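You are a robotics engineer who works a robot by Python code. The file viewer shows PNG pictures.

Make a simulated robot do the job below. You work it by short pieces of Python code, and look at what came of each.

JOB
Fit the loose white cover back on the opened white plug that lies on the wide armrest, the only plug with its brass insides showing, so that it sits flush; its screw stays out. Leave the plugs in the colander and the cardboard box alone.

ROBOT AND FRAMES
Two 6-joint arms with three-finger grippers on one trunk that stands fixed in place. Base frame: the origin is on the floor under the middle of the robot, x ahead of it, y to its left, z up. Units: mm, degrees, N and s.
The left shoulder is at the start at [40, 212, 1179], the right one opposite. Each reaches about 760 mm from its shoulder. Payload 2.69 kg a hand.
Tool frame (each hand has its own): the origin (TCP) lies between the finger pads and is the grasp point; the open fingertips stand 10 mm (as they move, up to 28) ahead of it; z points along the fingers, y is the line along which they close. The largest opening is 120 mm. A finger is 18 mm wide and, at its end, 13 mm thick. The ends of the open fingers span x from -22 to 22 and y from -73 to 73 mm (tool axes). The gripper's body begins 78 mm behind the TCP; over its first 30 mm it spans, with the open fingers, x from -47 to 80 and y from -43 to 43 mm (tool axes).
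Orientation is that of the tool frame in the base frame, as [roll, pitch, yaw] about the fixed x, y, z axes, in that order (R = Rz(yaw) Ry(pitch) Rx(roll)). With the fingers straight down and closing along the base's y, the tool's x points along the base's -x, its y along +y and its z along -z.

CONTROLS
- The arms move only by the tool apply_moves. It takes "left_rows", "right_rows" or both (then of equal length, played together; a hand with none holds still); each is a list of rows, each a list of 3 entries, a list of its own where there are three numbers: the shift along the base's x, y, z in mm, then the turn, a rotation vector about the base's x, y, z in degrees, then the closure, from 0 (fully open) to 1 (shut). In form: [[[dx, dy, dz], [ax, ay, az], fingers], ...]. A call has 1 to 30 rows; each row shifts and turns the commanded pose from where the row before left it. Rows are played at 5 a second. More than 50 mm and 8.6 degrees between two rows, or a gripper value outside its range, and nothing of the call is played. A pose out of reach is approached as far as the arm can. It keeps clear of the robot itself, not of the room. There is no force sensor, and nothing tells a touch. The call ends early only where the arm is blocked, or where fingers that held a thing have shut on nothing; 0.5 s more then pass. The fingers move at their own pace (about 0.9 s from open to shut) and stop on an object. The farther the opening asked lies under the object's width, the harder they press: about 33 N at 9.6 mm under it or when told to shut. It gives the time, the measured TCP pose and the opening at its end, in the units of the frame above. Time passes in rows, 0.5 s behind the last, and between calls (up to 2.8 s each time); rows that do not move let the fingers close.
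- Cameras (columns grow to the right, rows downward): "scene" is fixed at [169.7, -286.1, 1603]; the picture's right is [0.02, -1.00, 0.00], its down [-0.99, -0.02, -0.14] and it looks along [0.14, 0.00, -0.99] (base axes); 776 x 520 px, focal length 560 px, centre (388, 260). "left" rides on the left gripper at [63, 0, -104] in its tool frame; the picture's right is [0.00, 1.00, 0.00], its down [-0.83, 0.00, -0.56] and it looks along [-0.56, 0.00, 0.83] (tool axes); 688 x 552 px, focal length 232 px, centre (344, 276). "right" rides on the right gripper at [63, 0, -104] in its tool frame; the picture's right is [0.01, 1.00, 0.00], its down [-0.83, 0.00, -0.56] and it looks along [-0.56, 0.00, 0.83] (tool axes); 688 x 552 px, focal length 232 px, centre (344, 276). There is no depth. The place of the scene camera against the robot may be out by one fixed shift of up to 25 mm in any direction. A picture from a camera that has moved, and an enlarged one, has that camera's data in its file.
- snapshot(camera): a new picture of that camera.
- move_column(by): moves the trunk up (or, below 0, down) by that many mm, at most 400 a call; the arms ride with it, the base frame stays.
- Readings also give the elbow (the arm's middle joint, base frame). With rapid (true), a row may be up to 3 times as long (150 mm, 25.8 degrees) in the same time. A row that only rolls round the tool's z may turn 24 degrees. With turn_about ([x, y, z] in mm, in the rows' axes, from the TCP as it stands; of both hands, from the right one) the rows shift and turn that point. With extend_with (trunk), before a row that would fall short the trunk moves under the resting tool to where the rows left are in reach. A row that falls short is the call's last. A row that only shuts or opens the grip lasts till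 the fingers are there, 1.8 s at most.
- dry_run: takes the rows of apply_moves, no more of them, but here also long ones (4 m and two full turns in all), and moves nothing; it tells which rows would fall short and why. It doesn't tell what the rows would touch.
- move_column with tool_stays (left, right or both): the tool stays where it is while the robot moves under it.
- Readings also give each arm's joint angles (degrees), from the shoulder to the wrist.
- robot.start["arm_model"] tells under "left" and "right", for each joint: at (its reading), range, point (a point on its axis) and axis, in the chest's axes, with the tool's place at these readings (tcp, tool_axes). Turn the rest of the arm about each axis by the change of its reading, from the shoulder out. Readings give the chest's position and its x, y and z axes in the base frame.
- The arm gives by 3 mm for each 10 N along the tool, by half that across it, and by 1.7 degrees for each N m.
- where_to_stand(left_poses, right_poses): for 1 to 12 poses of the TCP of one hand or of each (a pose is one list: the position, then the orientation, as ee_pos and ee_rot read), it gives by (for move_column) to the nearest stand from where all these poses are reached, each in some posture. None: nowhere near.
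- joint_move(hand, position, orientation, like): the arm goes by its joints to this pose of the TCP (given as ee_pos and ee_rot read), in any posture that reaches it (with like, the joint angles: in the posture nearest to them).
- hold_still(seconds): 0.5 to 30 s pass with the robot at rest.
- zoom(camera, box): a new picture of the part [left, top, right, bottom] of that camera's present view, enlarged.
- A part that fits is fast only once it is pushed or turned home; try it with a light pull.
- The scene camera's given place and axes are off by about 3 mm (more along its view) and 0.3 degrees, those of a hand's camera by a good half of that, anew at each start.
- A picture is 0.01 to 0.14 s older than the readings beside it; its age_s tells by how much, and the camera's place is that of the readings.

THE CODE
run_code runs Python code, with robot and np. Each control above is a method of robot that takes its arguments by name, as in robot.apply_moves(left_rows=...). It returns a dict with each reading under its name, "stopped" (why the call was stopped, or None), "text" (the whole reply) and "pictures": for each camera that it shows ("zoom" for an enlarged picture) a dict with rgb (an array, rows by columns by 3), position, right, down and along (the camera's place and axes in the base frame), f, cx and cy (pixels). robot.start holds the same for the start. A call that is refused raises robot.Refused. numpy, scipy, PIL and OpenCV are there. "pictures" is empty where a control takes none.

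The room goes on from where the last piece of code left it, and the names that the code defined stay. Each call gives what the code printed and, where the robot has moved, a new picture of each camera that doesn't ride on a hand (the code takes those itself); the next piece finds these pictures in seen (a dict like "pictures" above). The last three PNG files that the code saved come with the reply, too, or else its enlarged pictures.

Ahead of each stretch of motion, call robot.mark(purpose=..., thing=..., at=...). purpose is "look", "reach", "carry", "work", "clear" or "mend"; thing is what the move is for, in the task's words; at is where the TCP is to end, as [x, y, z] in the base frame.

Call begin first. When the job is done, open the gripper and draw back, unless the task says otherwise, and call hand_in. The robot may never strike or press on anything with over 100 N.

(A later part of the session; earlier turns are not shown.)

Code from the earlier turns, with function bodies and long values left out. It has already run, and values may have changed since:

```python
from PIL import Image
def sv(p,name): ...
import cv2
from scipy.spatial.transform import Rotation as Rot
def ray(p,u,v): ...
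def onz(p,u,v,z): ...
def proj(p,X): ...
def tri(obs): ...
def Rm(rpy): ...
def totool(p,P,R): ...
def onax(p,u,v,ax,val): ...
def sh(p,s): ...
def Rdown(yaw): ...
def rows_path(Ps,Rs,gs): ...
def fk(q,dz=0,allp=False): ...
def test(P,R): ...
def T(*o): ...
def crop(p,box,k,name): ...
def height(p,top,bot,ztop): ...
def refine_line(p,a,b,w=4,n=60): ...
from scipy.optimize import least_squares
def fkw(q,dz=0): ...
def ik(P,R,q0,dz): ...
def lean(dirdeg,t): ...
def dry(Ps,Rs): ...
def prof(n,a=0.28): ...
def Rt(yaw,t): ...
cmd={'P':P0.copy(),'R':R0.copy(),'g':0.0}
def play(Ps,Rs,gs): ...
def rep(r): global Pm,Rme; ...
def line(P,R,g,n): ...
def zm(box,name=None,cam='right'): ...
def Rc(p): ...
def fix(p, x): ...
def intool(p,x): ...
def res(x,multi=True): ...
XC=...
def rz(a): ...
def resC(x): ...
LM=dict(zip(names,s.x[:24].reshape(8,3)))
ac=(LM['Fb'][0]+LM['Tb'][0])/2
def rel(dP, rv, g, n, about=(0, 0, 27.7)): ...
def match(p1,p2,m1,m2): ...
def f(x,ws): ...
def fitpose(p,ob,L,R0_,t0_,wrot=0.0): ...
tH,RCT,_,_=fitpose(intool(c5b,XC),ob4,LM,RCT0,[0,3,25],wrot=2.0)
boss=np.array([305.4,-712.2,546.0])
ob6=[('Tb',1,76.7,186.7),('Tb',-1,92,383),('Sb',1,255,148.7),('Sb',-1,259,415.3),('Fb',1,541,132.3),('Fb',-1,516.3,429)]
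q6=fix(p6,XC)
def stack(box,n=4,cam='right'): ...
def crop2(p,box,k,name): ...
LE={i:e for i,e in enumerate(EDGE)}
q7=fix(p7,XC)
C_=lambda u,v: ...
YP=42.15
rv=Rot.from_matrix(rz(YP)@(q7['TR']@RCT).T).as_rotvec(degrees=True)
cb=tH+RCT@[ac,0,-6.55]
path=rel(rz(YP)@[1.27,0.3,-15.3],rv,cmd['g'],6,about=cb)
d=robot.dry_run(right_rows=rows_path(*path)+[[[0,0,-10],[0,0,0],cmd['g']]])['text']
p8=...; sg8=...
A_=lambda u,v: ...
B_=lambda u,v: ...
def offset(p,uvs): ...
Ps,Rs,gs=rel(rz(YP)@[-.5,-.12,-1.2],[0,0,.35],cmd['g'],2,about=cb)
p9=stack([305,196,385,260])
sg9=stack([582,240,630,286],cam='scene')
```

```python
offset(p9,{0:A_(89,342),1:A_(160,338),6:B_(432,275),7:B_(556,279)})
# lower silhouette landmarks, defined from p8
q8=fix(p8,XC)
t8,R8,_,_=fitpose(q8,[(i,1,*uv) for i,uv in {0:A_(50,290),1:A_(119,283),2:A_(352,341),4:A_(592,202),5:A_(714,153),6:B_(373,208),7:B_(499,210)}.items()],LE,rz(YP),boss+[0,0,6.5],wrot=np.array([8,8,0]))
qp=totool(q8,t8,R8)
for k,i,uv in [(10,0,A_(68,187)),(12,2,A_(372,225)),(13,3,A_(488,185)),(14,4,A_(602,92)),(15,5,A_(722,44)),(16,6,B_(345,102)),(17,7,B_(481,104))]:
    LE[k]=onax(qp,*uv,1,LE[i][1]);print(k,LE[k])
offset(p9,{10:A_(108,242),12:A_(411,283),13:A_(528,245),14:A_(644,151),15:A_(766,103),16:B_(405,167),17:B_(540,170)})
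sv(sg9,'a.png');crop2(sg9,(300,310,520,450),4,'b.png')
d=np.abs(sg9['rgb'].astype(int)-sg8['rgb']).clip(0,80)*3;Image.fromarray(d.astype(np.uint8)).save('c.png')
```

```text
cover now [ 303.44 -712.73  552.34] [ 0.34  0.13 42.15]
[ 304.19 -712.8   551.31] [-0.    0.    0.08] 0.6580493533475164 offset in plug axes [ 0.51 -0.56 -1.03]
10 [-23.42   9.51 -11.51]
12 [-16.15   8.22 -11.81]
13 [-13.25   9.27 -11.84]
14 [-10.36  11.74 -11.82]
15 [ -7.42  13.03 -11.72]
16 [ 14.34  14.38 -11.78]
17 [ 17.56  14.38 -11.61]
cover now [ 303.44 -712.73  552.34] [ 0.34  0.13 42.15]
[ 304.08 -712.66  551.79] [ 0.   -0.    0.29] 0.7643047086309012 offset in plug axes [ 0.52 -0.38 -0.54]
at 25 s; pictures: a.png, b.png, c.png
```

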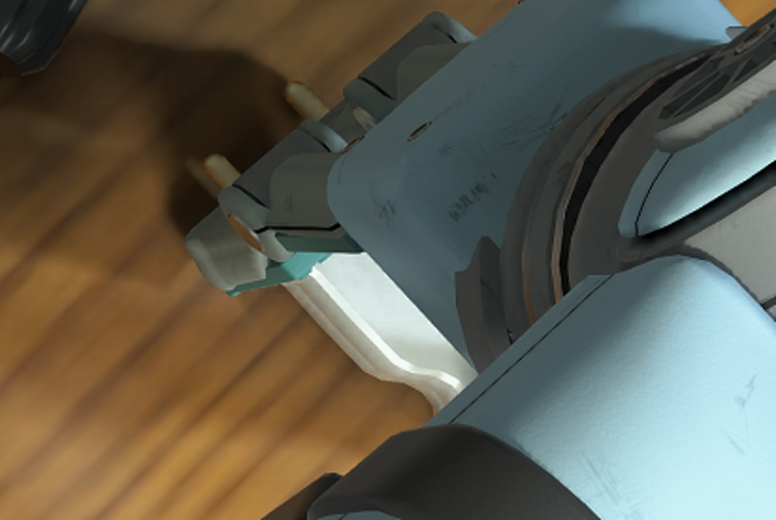

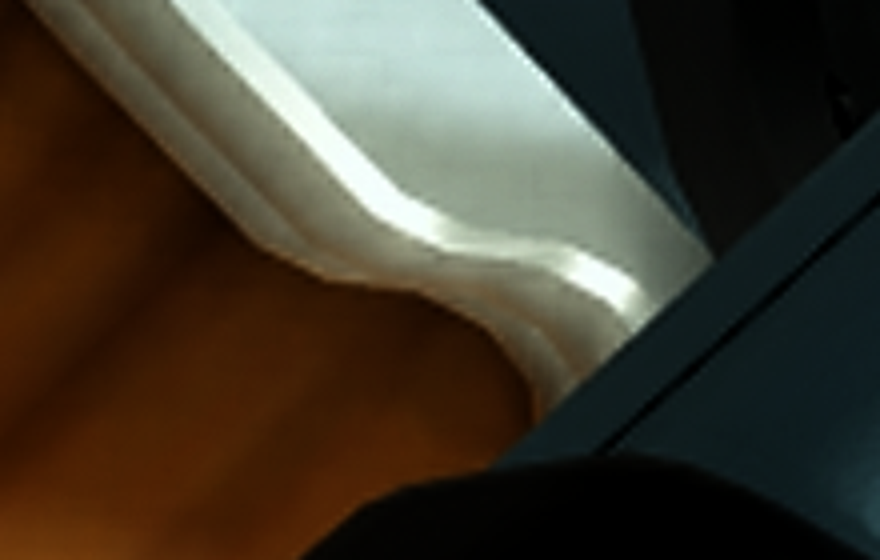

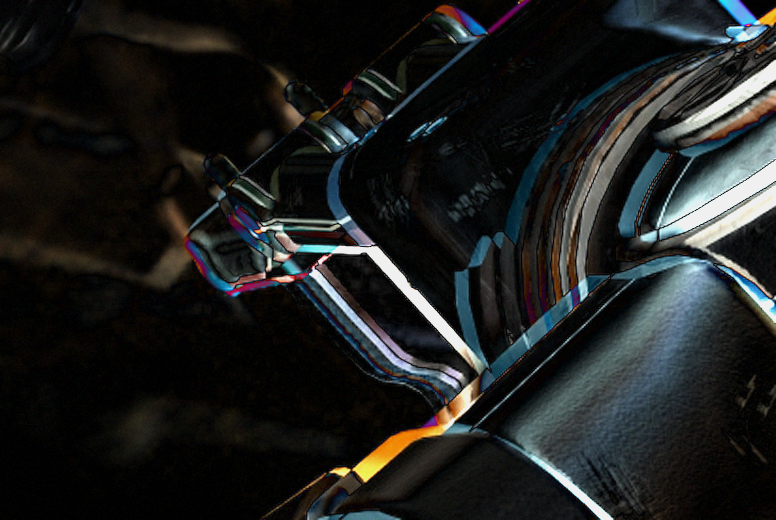

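```python
robot.mark(purpose="work",thing="press the white cover home on the opened plug",at=[299.5,-710.3,576.5])
Ps,Rs,gs=rel(rz(YP)@[.5,-.45,0],[0,0,.1],cmd['g'],2,about=cb)
for dz in(-.7,-.7): Ps.append(Ps[-1]+[0,0,dz]);Rs.append(Rs[-1]);gs.append(gs[-1])
play(Ps,Rs,gs)
p10=stack([305,196,385,260]);sv(p10,'a.png');sg10=stack([582,240,630,286],cam='scene')
crop2(p10,(10,150,310,330),3,'b.png');crop2(p10,(440,110,680,290),3,'c.png')
```

```text
stopped None pos [ 298.9 -710.7  578.1] rot [-179.9, 9.2, 132.0] gap 40.9 
 err [-1.32 -1.91  4.18] [ 0.34  0.21 -0.02] q [41.3, 64.1, 0.0, 33.7, 41.5, -86.0, -0.9] [-1.0, 497.0]
at 26 s; pictures: scene, a.png, b.png, c.png
```

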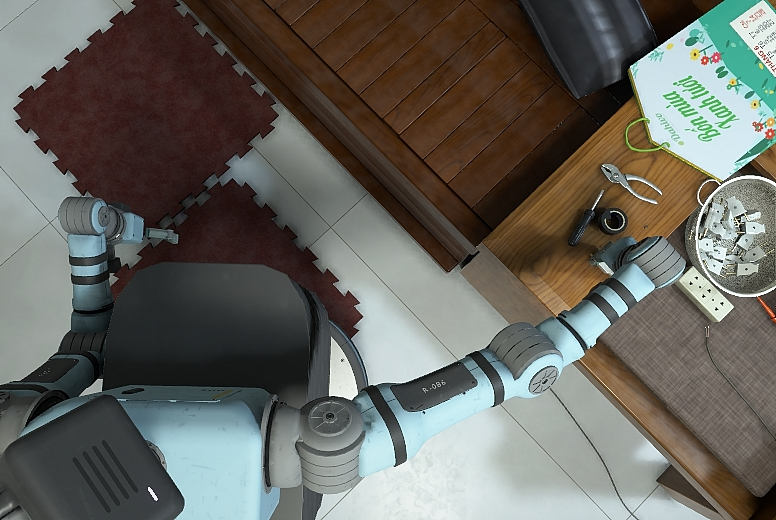

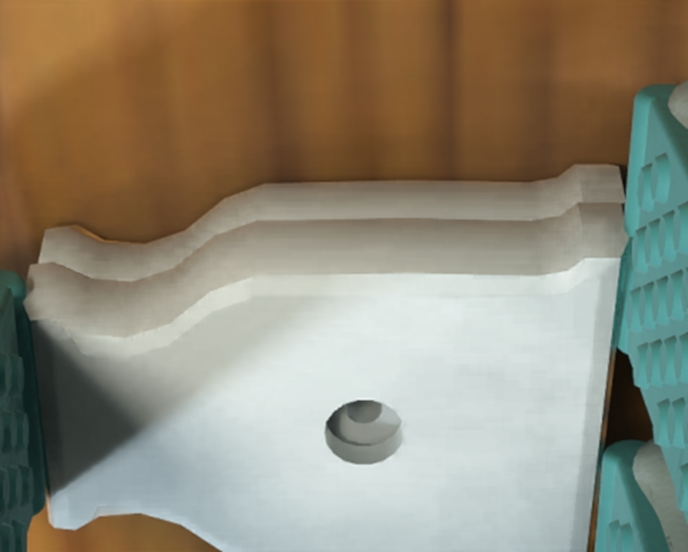

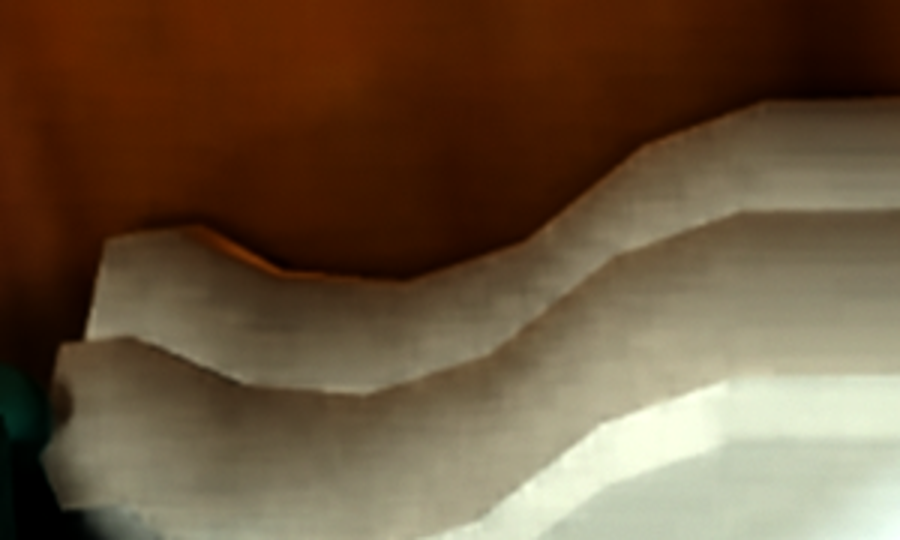

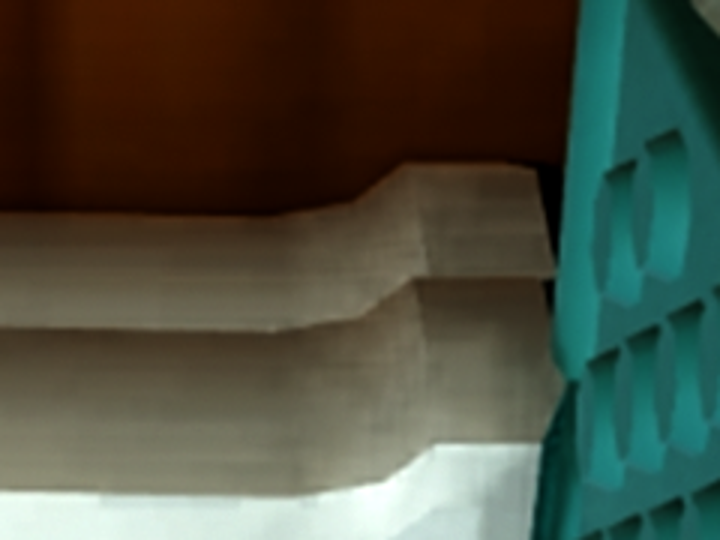

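```python
play(*rel(rz(YP)@[.3,-.6,-4.0],[0,0,0],1-31/120,5,about=cb))
p11=stack([305,196,385,260]);sv(p11,'a.png');sg11=stack([582,240,630,286],cam='scene')
crop2(p11,(10,150,310,330),3,'b.png');crop2(p11,(440,110,680,290),3,'c.png')
```

```text
stopped None pos [ 299.7 -709.   578.5] rot [179.9, 9.4, 132.1] gap 40.9 
 err [-1.14  0.04  8.58] [ 0.32 -0.07  0.11] q [43.0, 63.6, 0.0, 31.5, 40.1, -85.1, -2.1] [-1.0, 497.0]
at 28 s; pictures: scene, a.png, b.png, c.png
```

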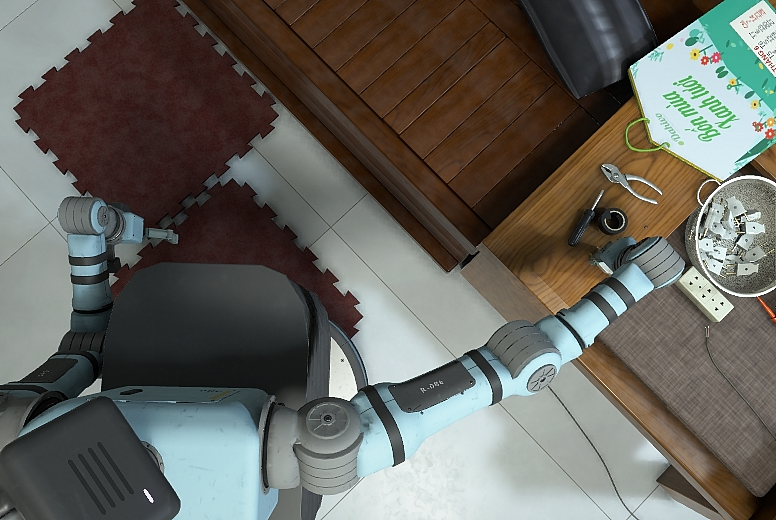

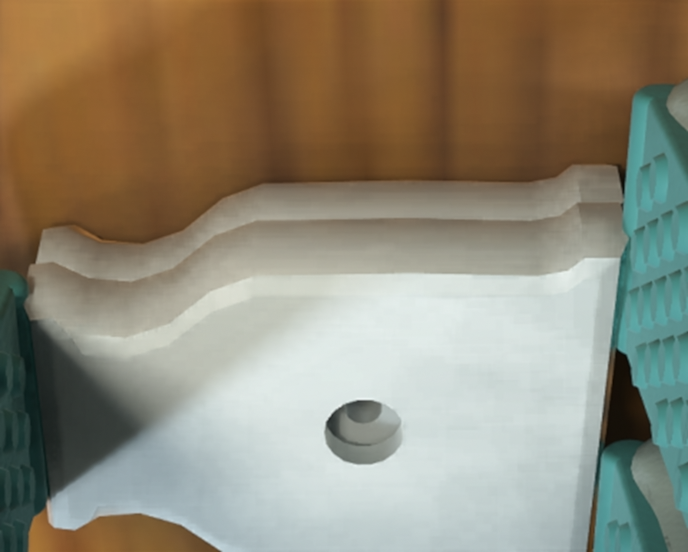

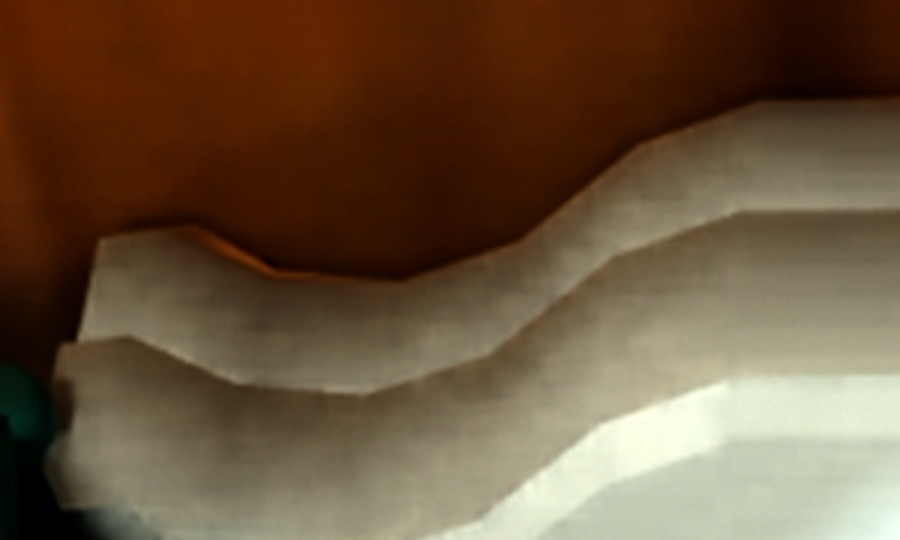

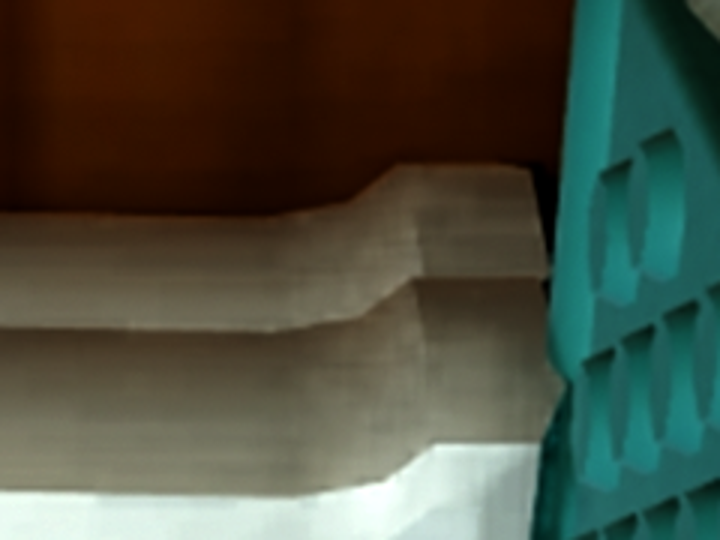

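```python
offset(p11,{10:A_(99,240),12:A_(402,282),13:A_(519,243),14:A_(636,148),15:A_(758,101),16:B_(396,165),17:B_(531,168)})
robot.mark(purpose="work",thing="check the white cover's fit with a light pull",at=[300,-710,581])
play(*rel(rz(YP)@[-.3,.5,10.0],[0,0,0],cmd['g'],6,about=cb))
p12=stack([305,196,385,260]);sv(p12,'a.png');sg12=stack([582,240,630,286],cam='scene')
crop2(p12,(10,150,310,330),3,'b.png');crop2(p12,(440,110,680,290),3,'c.png')
```

```text
cover now [ 305.76 -713.09  553.9 ] [-0.1   0.14 42.17]
[ 306.28 -713.19  553.25] [ 0.   -0.    0.32] 0.749963984468999 offset in plug axes [ 0.31 -0.42 -0.64]
stopped None pos [ 300.6 -710.   581.4] rot [179.8, 8.9, 132.1] gap 40.9 
 err [ 0.32 -1.13  1.48] [0.76 0.19 0.12] q [40.4, 64.7, 0.0, 35.6, 42.5, -87.2, 0.1] [-1.0, 497.0]
at 30 s; pictures: scene, a.png, b.png, c.png
```

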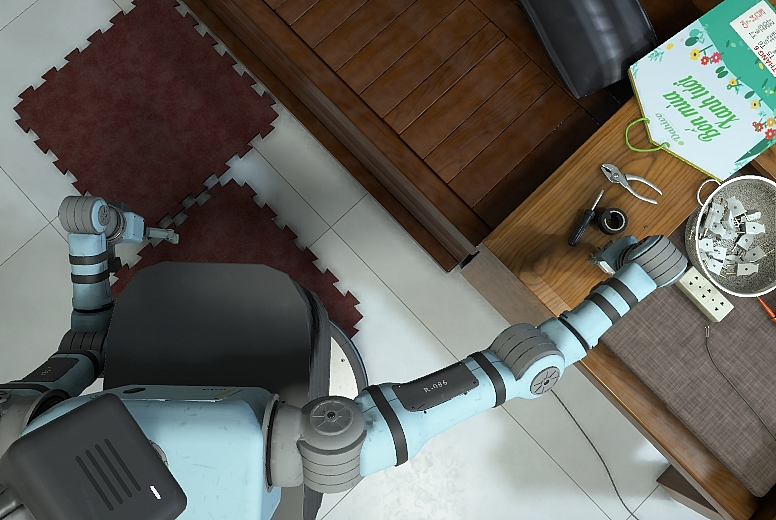

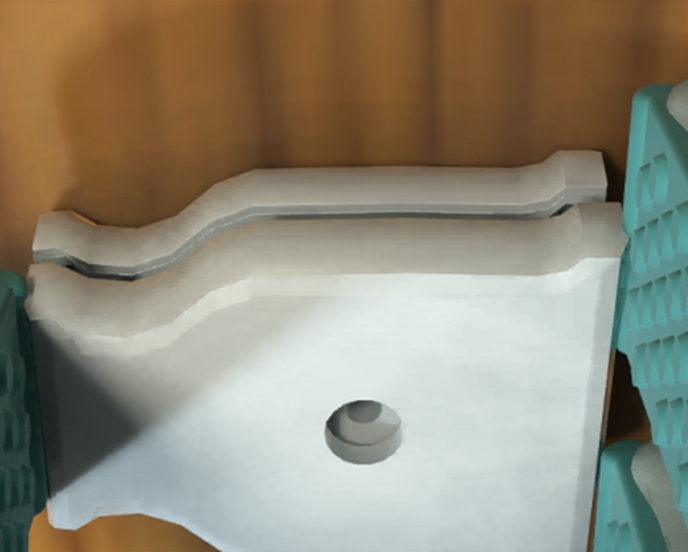

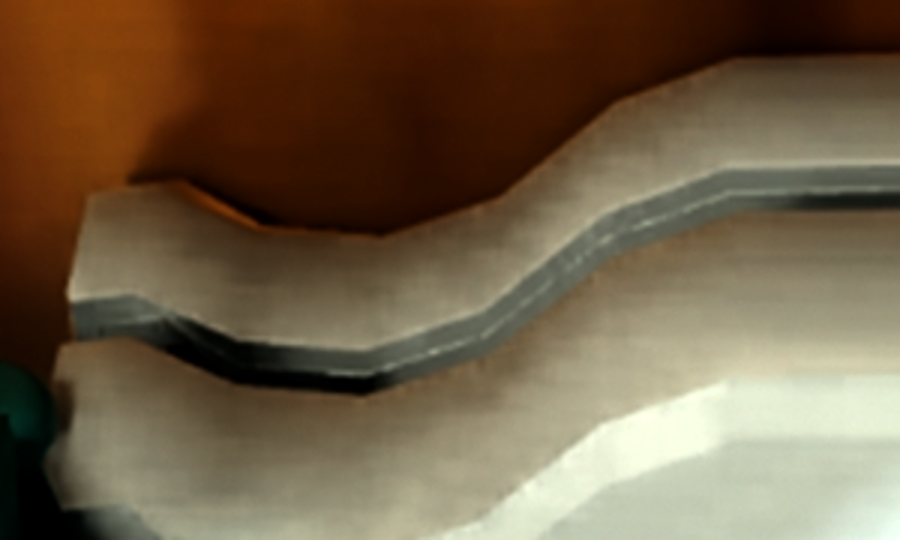

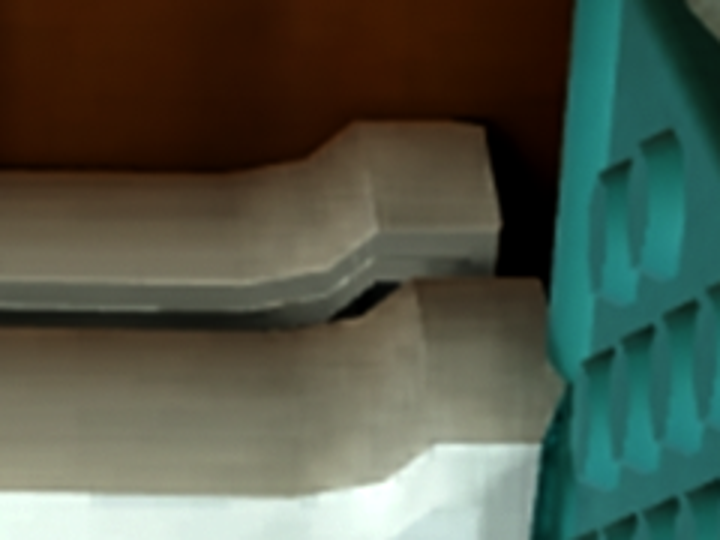

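```python
offset(p12,{0:A_(67,299),1:A_(135,294),2:A_(366,351),4:A_(602,215),5:A_(724,169),6:B_(378,230),7:B_(502,232)})
offset(p12,{10:A_(88,195),12:A_(386,236),13:A_(501,198),14:A_(615,104),15:A_(735,59),16:B_(352,123),17:B_(484,126)})
t6_,R6_,_,_=fitpose(q6,ob6,LM,rz(YP),boss+[0,0,6.55],wrot=np.array([5,5,0]))
qq6=totool(q6,t6_,R6_)
for h in (0,.5,1,1.5): print(h,onz(qq6,560,188.7,-6.55+h),onz(qq6,560,382.7,-6.55+h),'boss',onz(qq6,339,288,-6.55+h))
d1=ray(qq6,560,165)[1];d2=ray(qq6,560,212.3)[1];print('pin dia',np.linalg.norm(np.cross(d1,d2))*np.linalg.norm(onz(qq6,560,188.7,-6)-qq6['position']))
print('rim widths',onz(qq6,280,100+143/3,-6.55)[1],onz(qq6,280,100+163/3,-6.55)[1],onz(qq6,280,100+188/3,-6.55)[1],onz(qq6,280,100+914/3,-6.55)[1],onz(qq6,280,100+947/3,-6.55)[1])
pz=stack([355,190,415,290]);sv(pz,'a.png')
sz=stack([588,246,612,270],cam='scene');sv(sz,'b.png')
```

```text
cover now [ 306.27 -713.51  558.55] [ 0.27  0.05 42.17]
[ 306.72 -714.53  554.62] [-0.   -0.    0.26] 1.0430159349750123 offset in plug axes [-0.36 -1.06 -3.93]
cover now [ 306.27 -713.51  558.55] [ 0.27  0.05 42.17]
[ 306.76 -714.57  554.49] [-0.   -0.    0.24] 0.4727434600154148 offset in plug axes [-0.35 -1.11 -4.06]
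0 [19.61  9.36 -6.55] [21.3  -9.48 -6.55] boss [ 0.12  0.04 -6.55]
0.5 [19.54  9.57 -6.05] [21.22 -9.22 -6.05] boss [ 0.1   0.28 -6.05]
1 [19.47  9.78 -5.55] [21.15 -8.95 -5.55] boss [ 0.09  0.52 -5.55]
1.5 [19.4   9.99 -5.05] [21.07 -8.69 -5.05] boss [ 0.08  0.75 -5.05]
pin dia 3.937659564549023
rim widths 13.002178057501098 12.414752252174495 11.676677096413272 -11.772710483665605 -12.940318336348156
at 30 s; pictures: a.png, b.png
```

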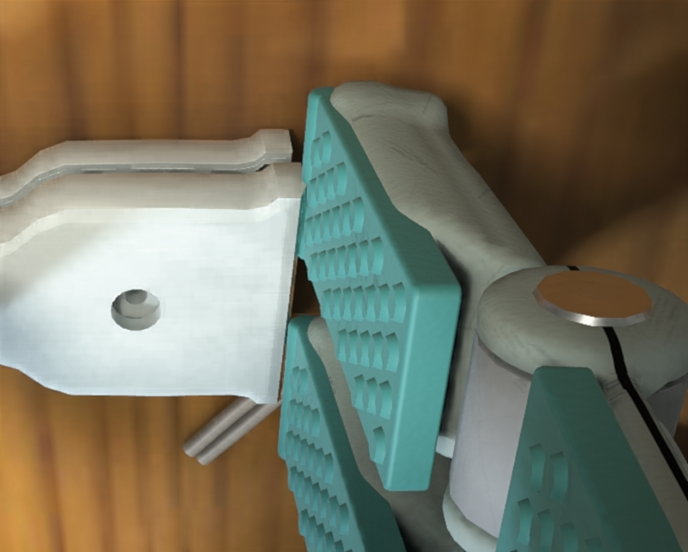

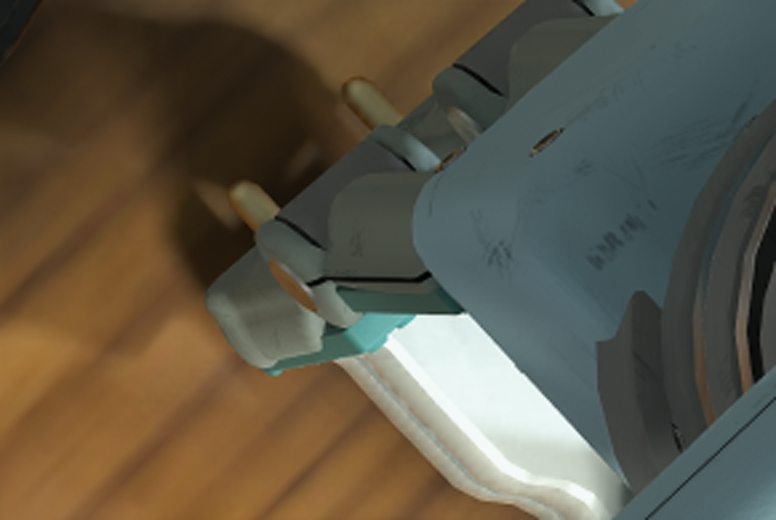

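```python
robot.mark(purpose="mend",thing="seat the white cover on the opened plug again",at=[300,-710.5,578.5])
play(*rel(rz(YP)@[-.3,-1.05,-2.2],[0,0,.2],cmd['g'],4,about=cb))
p13=stack([305,196,385,260]);sv(p13,'a.png');sg13=stack([582,240,630,286],cam='scene')
crop2(p13,(10,150,310,330),3,'b.png');crop2(p13,(440,110,680,290),3,'c.png')
```

```text
stopped None pos [ 301.5 -709.7  579.2] rot [179.8, 8.9, 132.1] gap 40.9 
 err [0.75 0.16 1.48] [ 0.76  0.19 -0.08] q [41.9, 64.2, 0.0, 33.6, 41.3, -86.6, -1.1] [-1.0, 497.0]
at 31 s; pictures: scene, a.png, b.png, c.png
```

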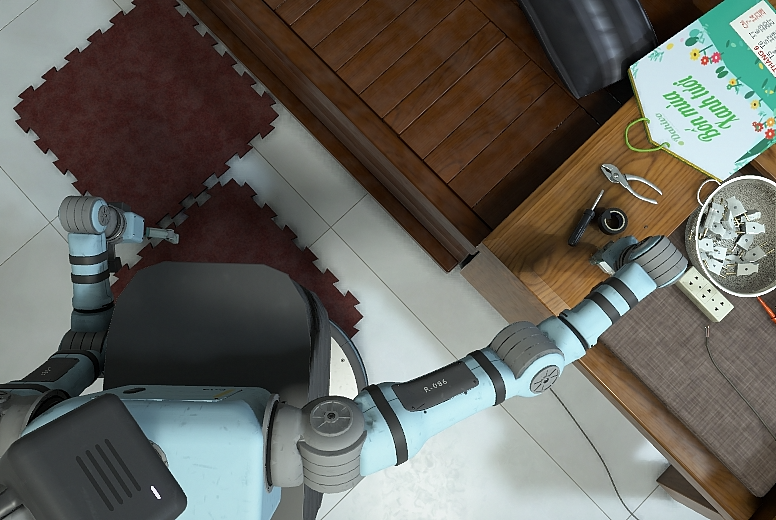

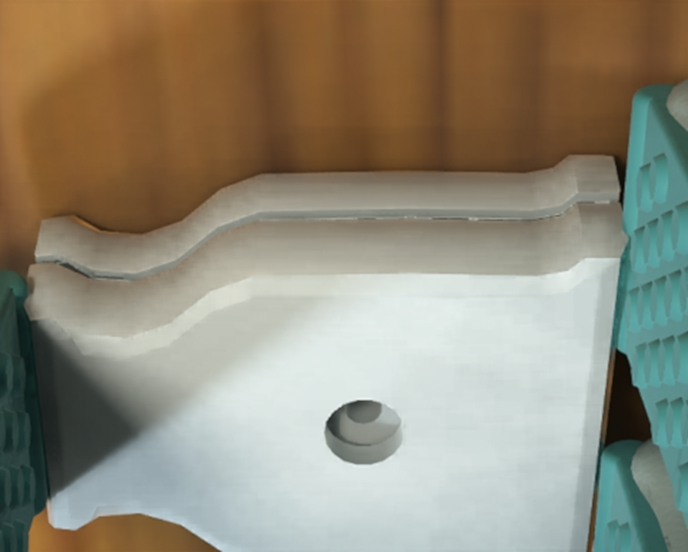

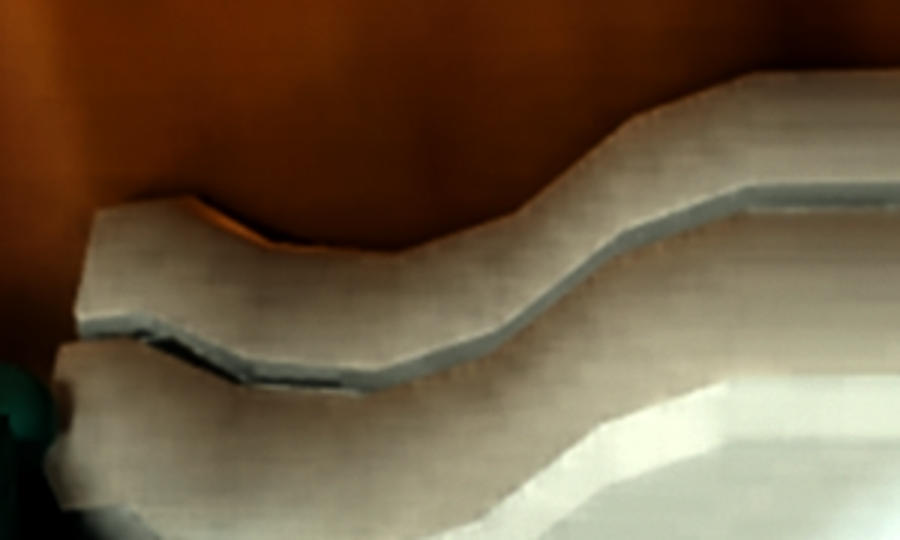

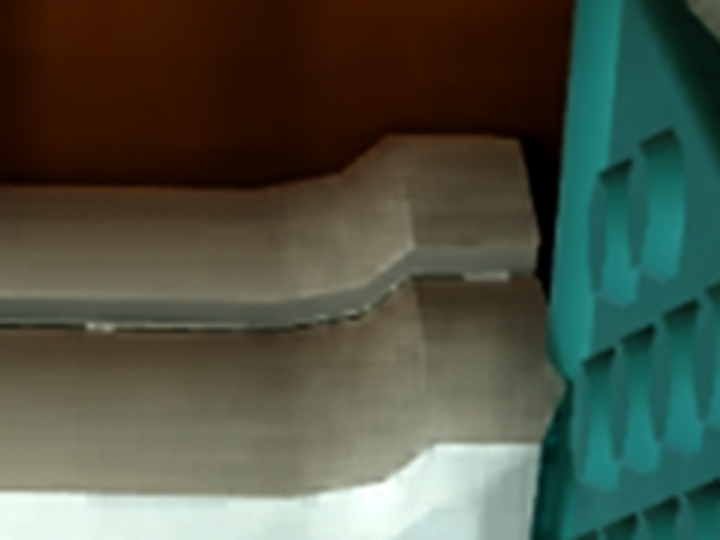

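```python
offset(p13,{0:A_(77,321),1:A_(149,314),2:A_(381,370),3:A_(500,330),4:A_(620,234),5:A_(747,186),6:B_(414,248),7:B_(540,249)})
offset(p13,{10:A_(97,211),12:A_(399,253),13:A_(515,213),14:A_(632,119),15:A_(755,72),16:B_(388,136),17:B_(520,139)})
# precise image similarity of the plug's wall between pictures (scale => height)
def ecc(pa,pb,mask):
    g=lambda p:cv2.GaussianBlur((p['rgb'][...,2].astype(np.float32)+2)/(p['rgb'][...,0].astype(np.float32)+2),(0,0),1.0)
    from scipy.ndimage import map_coordinates
    a,b=g(pa),g(pb);yy,xx=np.nonzero(mask)
    def f(x):
        X=(xx-344);Y=(yy-200);return map_coordinates(b,[200+Y*(1+x[2]/100)+X*x[3]/57.3+x[1],344+X*(1+x[2]/100)-Y*x[3]/57.3+x[0]],order=1)*x[4]+x[5]-a[yy,xx]
    return least_squares(f,[0,0,0,0,1,0],loss='soft_l1',f_scale=.05).x
m=np.zeros((552,688),np.uint8)
pts=np.array([A_(86,310),A_(99,240),A_(190,228),A_(270,277),A_(402,282),A_(519,243),A_(636,148),A_(758,101),B_(270,215),B_(345,203),B_(396,165),B_(500,166)]).round().astype(np.int32)
cv2.polylines(m,[pts],False,1,11)
for n_,p in(('9',p9),('10',p10),('13',p13)):print(n_,ecc(p11,p,m))
```

```text
cover now [ 307.68 -713.91  554.85] [ 0.55 -0.15 42.25]
[ 308.03 -713.96  553.15] [ 0.   -0.    0.14] 0.602914189886117 offset in plug axes [ 0.22 -0.26 -1.69]
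cover now [ 307.68 -713.91  554.85] [ 0.55 -0.15 42.25]
[ 307.94 -713.87  553.2 ] [ 0.   -0.    0.11] 0.8988051023201252 offset in plug axes [ 0.22 -0.14 -1.65]
9 [ 2.55  0.65 -0.19 -0.    0.99  0.  ]
10 [ 1.67 -0.13 -0.13 -0.05  0.99  0.  ]
13 [-0.09  0.12  0.11 -0.15  3.06 -1.8 ]
at 31 s; pictures: none, as the robot has not moved
```

```python
Ps,Rs,gs=rel(rz(YP)@[.25,-.2,-.3],[0,0,0.05],cmd['g'],1,about=cb)
Ps+=[Ps[-1]]*2;Rs+=[Rs[-1]]*2;gs+=[gs[-1],1-45/120]
play(Ps,Rs,gs)
p14=stack([305,196,385,260]);sv(p14,'a.png');sg14=stack([582,240,630,286],cam='scene');c14=stack([305,208,385,272])
crop2(p14,(10,150,310,330),3,'b.png');crop2(p14,(440,110,680,290),3,'c.png')
```

```text
stopped None pos [ 301.6 -711.1  577.9] rot [179.6, 8.7, 132.5] gap 45.3 
 err [ 0.53 -1.26  0.48] [1.04 0.18 0.31] q [43.0, 64.0, 0.0, 32.4, 40.6, -86.2, -2.4] [-1.0, 497.0]
at 32 s; pictures: scene, a.png, b.png, c.png
```

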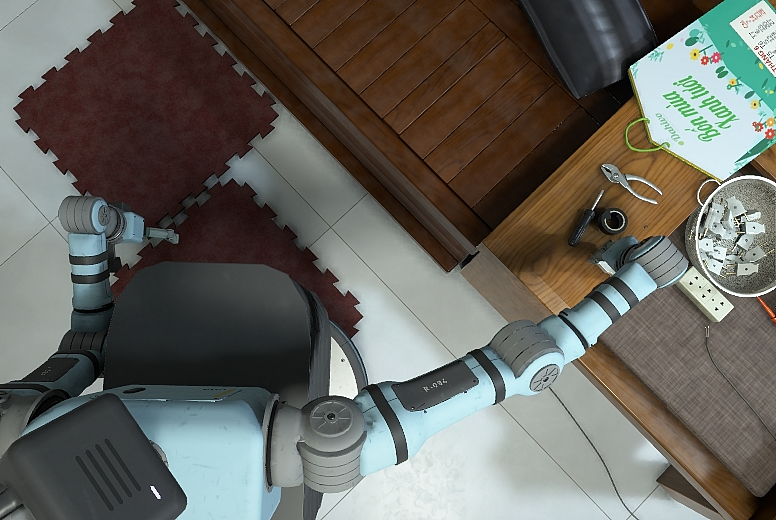

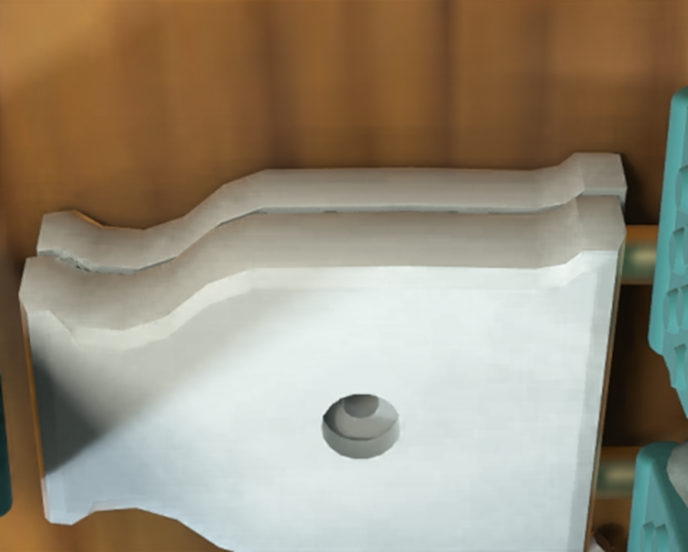

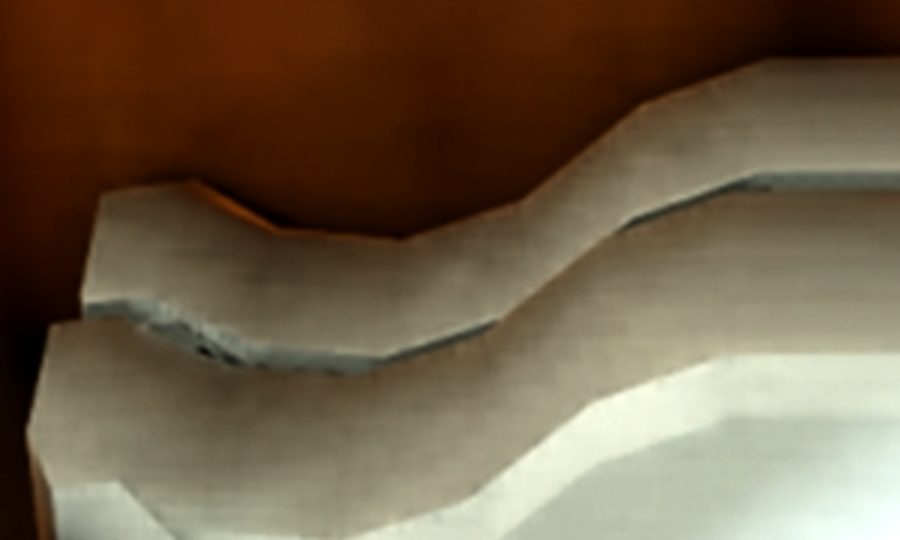

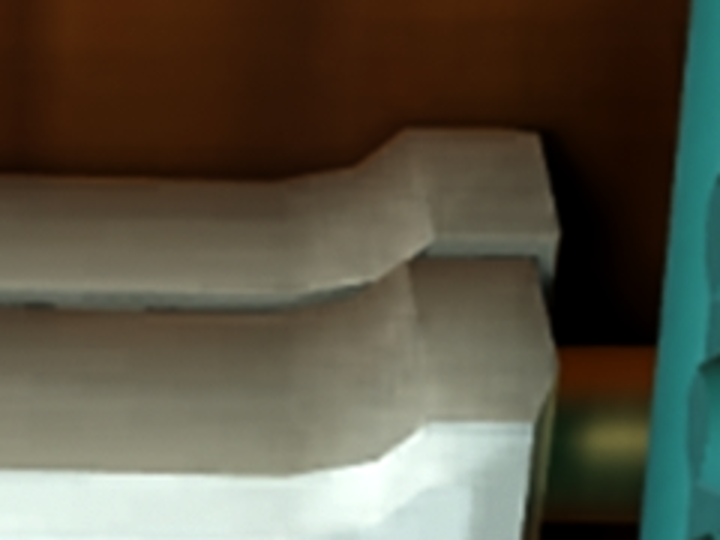

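```python
LA=dict(LM);LA.update(LE)
def both(p,cov,plug,wc=0.):
    q=fix(p,XC);now=q['TP']+q['TR']@tH
    tp,Rp,drp,cp=fitpose(q,[(i,1,*uv) for i,uv in plug.items()],LA,rz(YP),now,wrot=np.array([8,8,0]))
    tc,Rc_,drc,cc=fitpose(q,cov,LA,rz(YP),now,wrot=np.array([wc,wc,0]))
    print('cover rel plug',(tc+Rc_@[0,0,-6.55]-tp-Rp@[0,0,-6.55])@Rp,Rot.from_matrix(Rp.T@Rc_).as_rotvec(degrees=True),round(cp,1),round(cc,1),'| cover rel old grip',(tc-now)@Rp,'| plug rel old grip',(tp-now)@Rp)
cov14=[(0,1,*A_(47,325)),(1,1,*A_(120,316)),(6,1,*B_(408,257)),(7,1,*B_(535,257)),('Fm',1,*B_(557,366)),('Ft',1,*B_(531,422)),('Tm',1,*A_(27,433)),('Tt',1,*A_(50,488)),('St',1,*A_(718,358)),('H',0,360.5,426.2),('Tt',-1,50,523)]
pl14={0:A_(82,305),1:A_(153,298),2:A_(387,356),5:A_(757,173),6:B_(433,236),7:B_(560,237),10:A_(103,194),12:A_(405,239),13:A_(524,200),14:A_(641,106),15:A_(765,59),16:B_(405,129),17:B_(540,131)}
both(p14,cov14,pl14);both(p14,cov14,pl14,3)
both(p14,cov14[:4],{k:v for k,v in pl14.items() if k<10},8)
sv(c14,'a.png');sz14=stack([590,250,618,280],cam='scene');sv(sz14,'b.png')
pz14=stack([350,205,410,275]);sv(pz14,'c.png')
```

```text
cover rel plug [-0.67  0.04  1.01] [-0.02 -0.37  0.19] 2.4 1.2 | cover rel old grip [-0.26  0.58  0.1 ] | plug rel old grip [ 0.45  0.54 -0.9 ]
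cover rel plug [-0.7   0.01  0.94] [ 0.   -0.11  0.06] 2.4 1.4 | cover rel old grip [-0.26  0.54  0.04] | plug rel old grip [ 0.45  0.54 -0.9 ]
cover rel plug [-0.68  0.03  0.92] [-0.    0.01 -0.1 ] 0.5 0.1 | cover rel old grip [-0.22  0.55  0.02] | plug rel old grip [ 0.46  0.52 -0.9 ]
at 32 s; pictures: a.png, b.png, c.png
```

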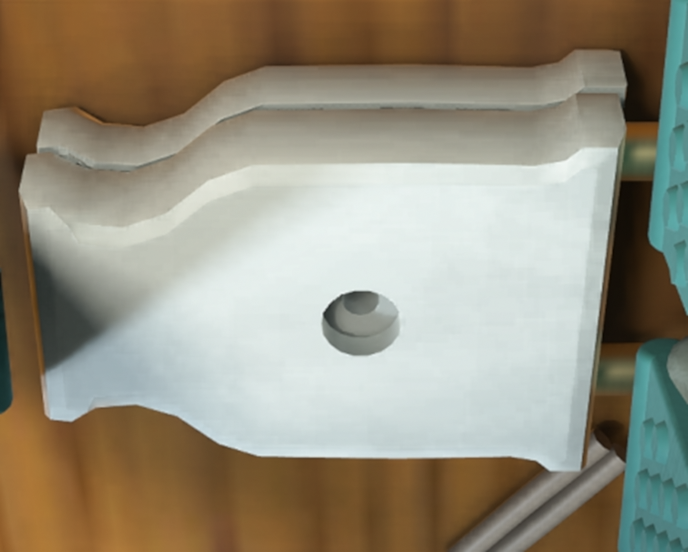

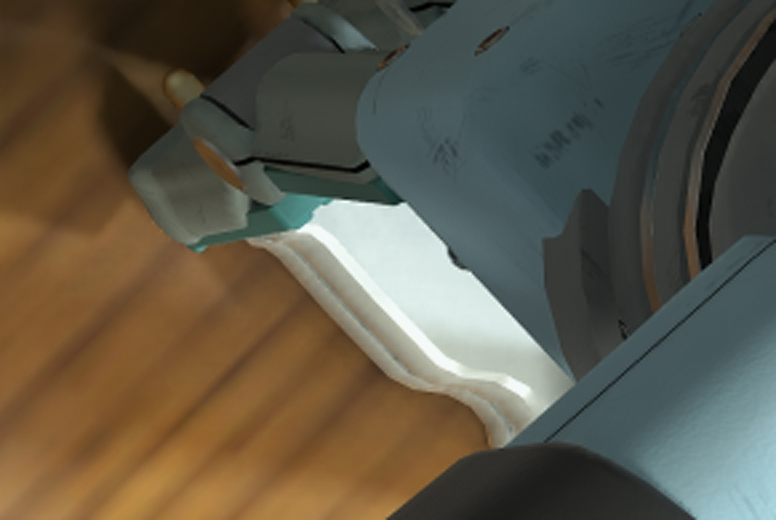

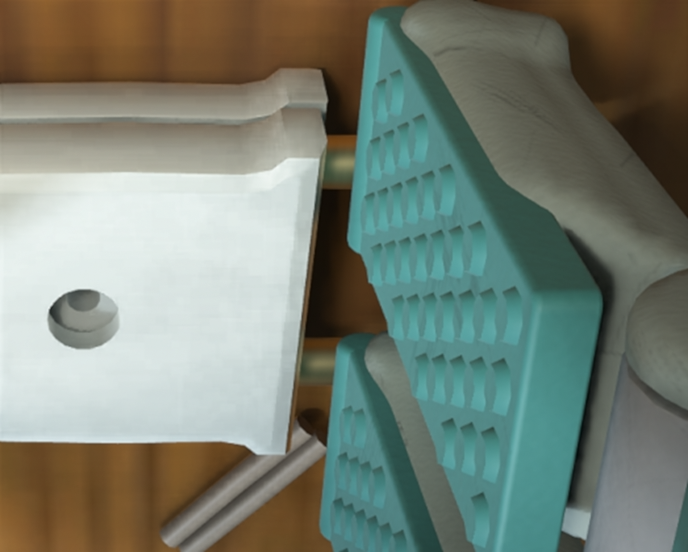

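```python
play(*rel(rz(YP)@[.35,0,.5],[0,0,0],cmd['g'],1,about=cb))
p15=stack([305,196,385,260]);sv(p15,'a.png')
from scipy.ndimage import map_coordinates
def track(pa,pb,mask,x0=(0,0)):
    g=lambda p:cv2.GaussianBlur(np.log(p['rgb'][...,2].astype(np.float32)+25),(0,0),1.2)
    a,b=g(pa),g(pb);a=a-cv2.GaussianBlur(a,(0,0),4);b=b-cv2.GaussianBlur(b,(0,0),4);yy,xx=np.nonzero(mask)
    best=max(((np.corrcoef(a[yy,xx],b[np.clip(yy+j,0,551),np.clip(xx+i,0,687)])[0,1],i,j) for i in range(-40,41) for j in range(-40,41)))
    W=lambda x,X,Y:(344+(X-344)*(1+x[2]/100)-(Y-200)*x[3]/57.3+x[0],200+(Y-200)*(1+x[2]/100)+(X-344)*x[3]/57.3+x[1])
    def f(x):
        U,V=W(x,xx,yy);return map_coordinates(b,[V,U],order=1,mode='nearest')*x[4]+x[5]-a[yy,xx]
    x=least_squares(f,[best[1]+.01,best[2]+.01,0,0,1,0],loss='soft_l1',f_scale=.05,diff_step=None,x_scale=[1,1,.3,.2,.1,.01],jac='3-point').x
    return x,(lambda uv:W(x,*uv)),best[0]
def pmask(pts):
    m=np.zeros((552,688),np.uint8);cv2.polylines(m,[np.array(pts).round().astype(np.int32)],False,1,9);return m
mP=pmask([A_(85,290),A_(103,194),A_(195,180),A_(275,230),A_(405,239),A_(524,200),A_(641,106),A_(765,59),B_(280,180),B_(355,166),B_(405,129),B_(540,131),B_(557,220)])
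x,Wf,cc=track(p14,p15,mP);print(x,cc)
both(p15,[(n,s,*Wf((u,v))) for n,s,u,v in cov14[:4]],{k:Wf(v) for k,v in pl14.items()},8)
crop2(p15,(10,150,310,330),3,'b.png');crop2(p15,(440,110,680,290),3,'c.png')
```

```text
stopped None pos [ 301.5 -710.8  578.3] rot [179.6, 8.7, 132.5] gap 45.3 
 err [ 0.17 -1.19  0.38] [1.04 0.18 0.31] q [42.6, 64.1, 0.0, 32.8, 40.9, -86.4, -2.1] [-1.0, 497.0]
[-0.53  2.31 -0.32 -0.01  1.   -0.  ] 0.945752458686922
cover rel plug [-0.66  0.02  0.94] [-0.02  0.01 -0.  ] 2.3 0.1 | cover rel old grip [-0.25  0.23 -0.24] | plug rel old grip [ 0.42  0.21 -1.18]
at 32 s; pictures: scene, a.png, b.png, c.png
```

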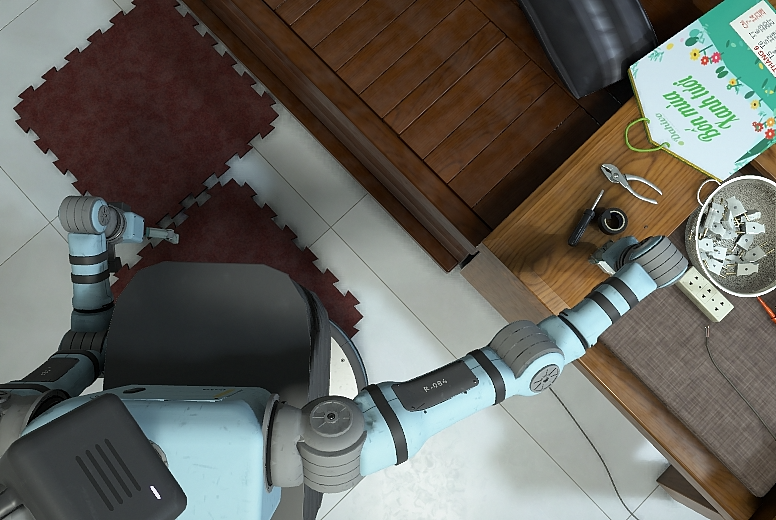

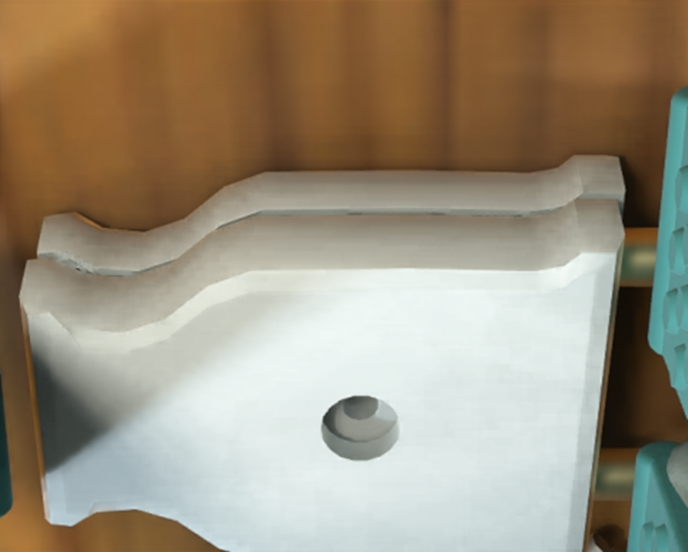

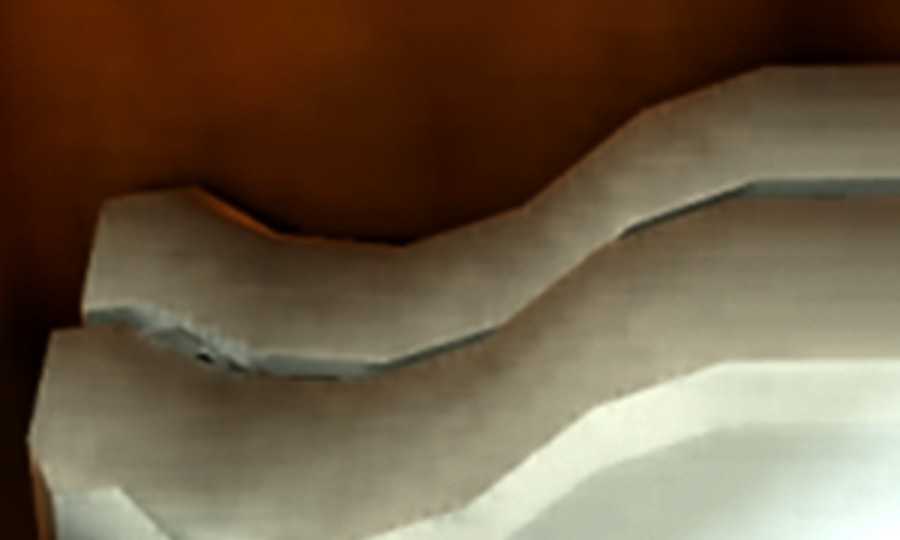

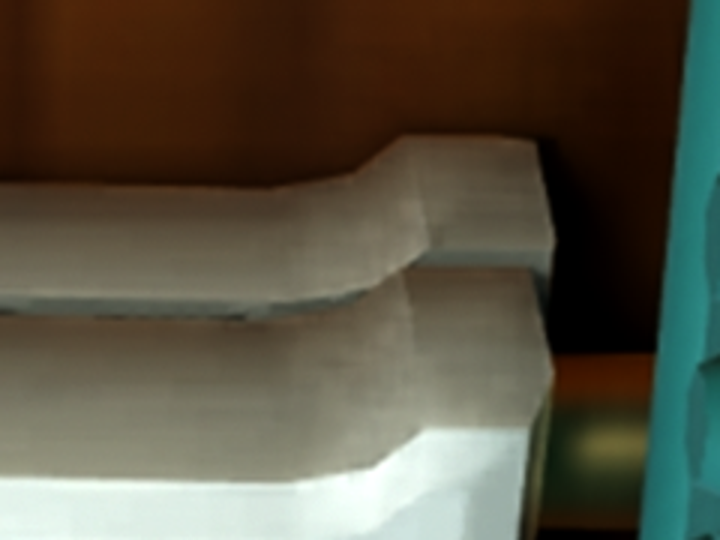

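```python
play(*rel(rz(YP)@[.5,0,.1],[0,0,0],cmd['g'],1,about=cb))
p16=stack([305,196,385,260]);sv(p16,'a.png')
x,Wf,cc=track(p14,p16,mP);print(x,cc)
both(p16,[(n,s,*Wf((u,v))) for n,s,u,v in cov14[:4]],{k:Wf(v) for k,v in pl14.items()},8)
```

```text
stopped None pos [ 301.4 -710.2  578.7] rot [179.6, 8.7, 132.5] gap 45.3 
 err [-0.3  -0.93  0.68] [1.04 0.18 0.31] q [42.9, 64.0, 0.0, 32.8, 40.7, -86.5, -2.0] [-1.0, 497.0]
[-12.6   -6.33  -0.52  -0.04   0.98  -0.  ] 0.9175856553859097
cover rel plug [-0.65  0.    0.94] [-0.03  0.    0.01] 2.8 0.1 | cover rel old grip [-1.07  0.56 -0.84] | plug rel old grip [-0.43  0.55 -1.78]
at 33 s; pictures: scene, a.png
```

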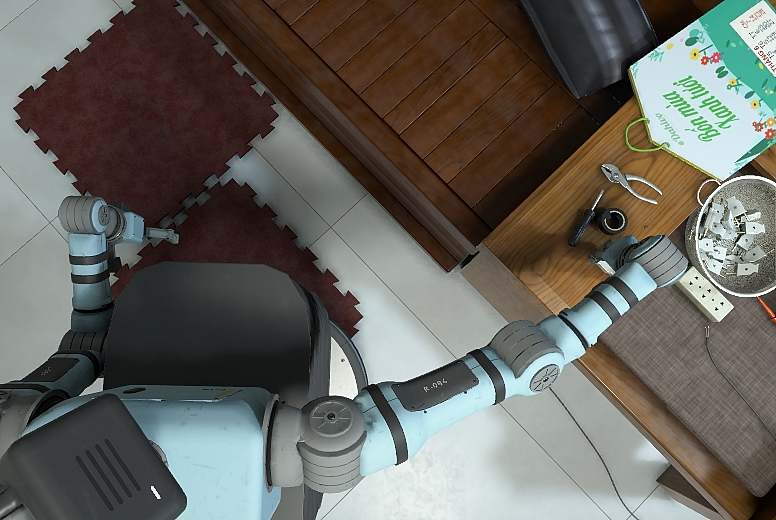

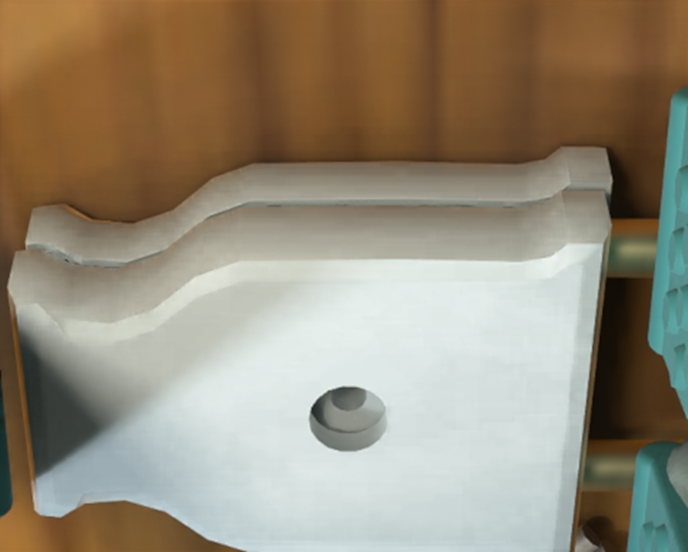

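```python
play([cmd['P']]*2,[cmd['R']]*2,[cmd['g'],1-41.4/120])
p17=stack([305,196,385,260]);sv(p17,'a.png')
crop2(p17,(10,150,310,330),3,'b.png');crop2(p17,(440,110,680,290),3,'c.png')
mC=pmask([A_(44,340),A_(27,433),(45,515),(50,523),(72,524),(95,511),(132,508),(178,520),(220,545)])|pmask([B_(540,280),B_(557,366),(590,540)])|pmask([A_(50,488),A_(120,483)])|pmask([A_(470,497),A_(595,403),A_(718,358),B_(290,476),B_(380,460),B_(425,422),B_(531,422)])
cv2.ellipse(mC,(360,426),(39,32),0,0,360,1,9)
def state(p):
    xp,Wp,c1_=track(p14,p,mP);xc,Wc,c2_=track(p14,p,mC);print(xp[:4],xc[:4],round(c1_,2),round(c2_,2))
    both(p,[(n,s,*Wc((u,v))) for n,s,u,v in cov14],{k:Wp(v) for k,v in pl14.items()},5)
state(p16);state(p17)
```

```text
stopped None pos [ 301.2 -709.1  579.5] rot [179.8, 9.3, 132.5] gap 41.2 
 err [-0.5   0.17  1.48] [ 0.46 -0.07  0.28] q [40.5, 64.5, 0.0, 35.0, 42.4, -86.5, -0.6] [-1.0, 497.0]
[-12.6   -6.33  -0.52  -0.04] [-12.99  -6.56  -0.48  -0.16] 0.92 0.85
cover rel plug [-0.68  0.02  0.96] [ 0.02 -0.    0.09] 2.8 1.6 | cover rel old grip [-1.11  0.57 -0.83] | plug rel old grip [-0.43  0.55 -1.78]
[-13.51  -2.15  -0.6    0.09] [ 1.5  -0.85 -0.76 -0.06] 0.9 0.66
cover rel plug [ 0.41 -0.12  0.81] [-0.05 -0.02  0.18] 2.3 1.3 | cover rel old grip [-0.13  0.08 -0.95] | plug rel old grip [-0.53  0.19 -1.76]
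at 33 s; pictures: scene, a.png, b.png, c.png
```

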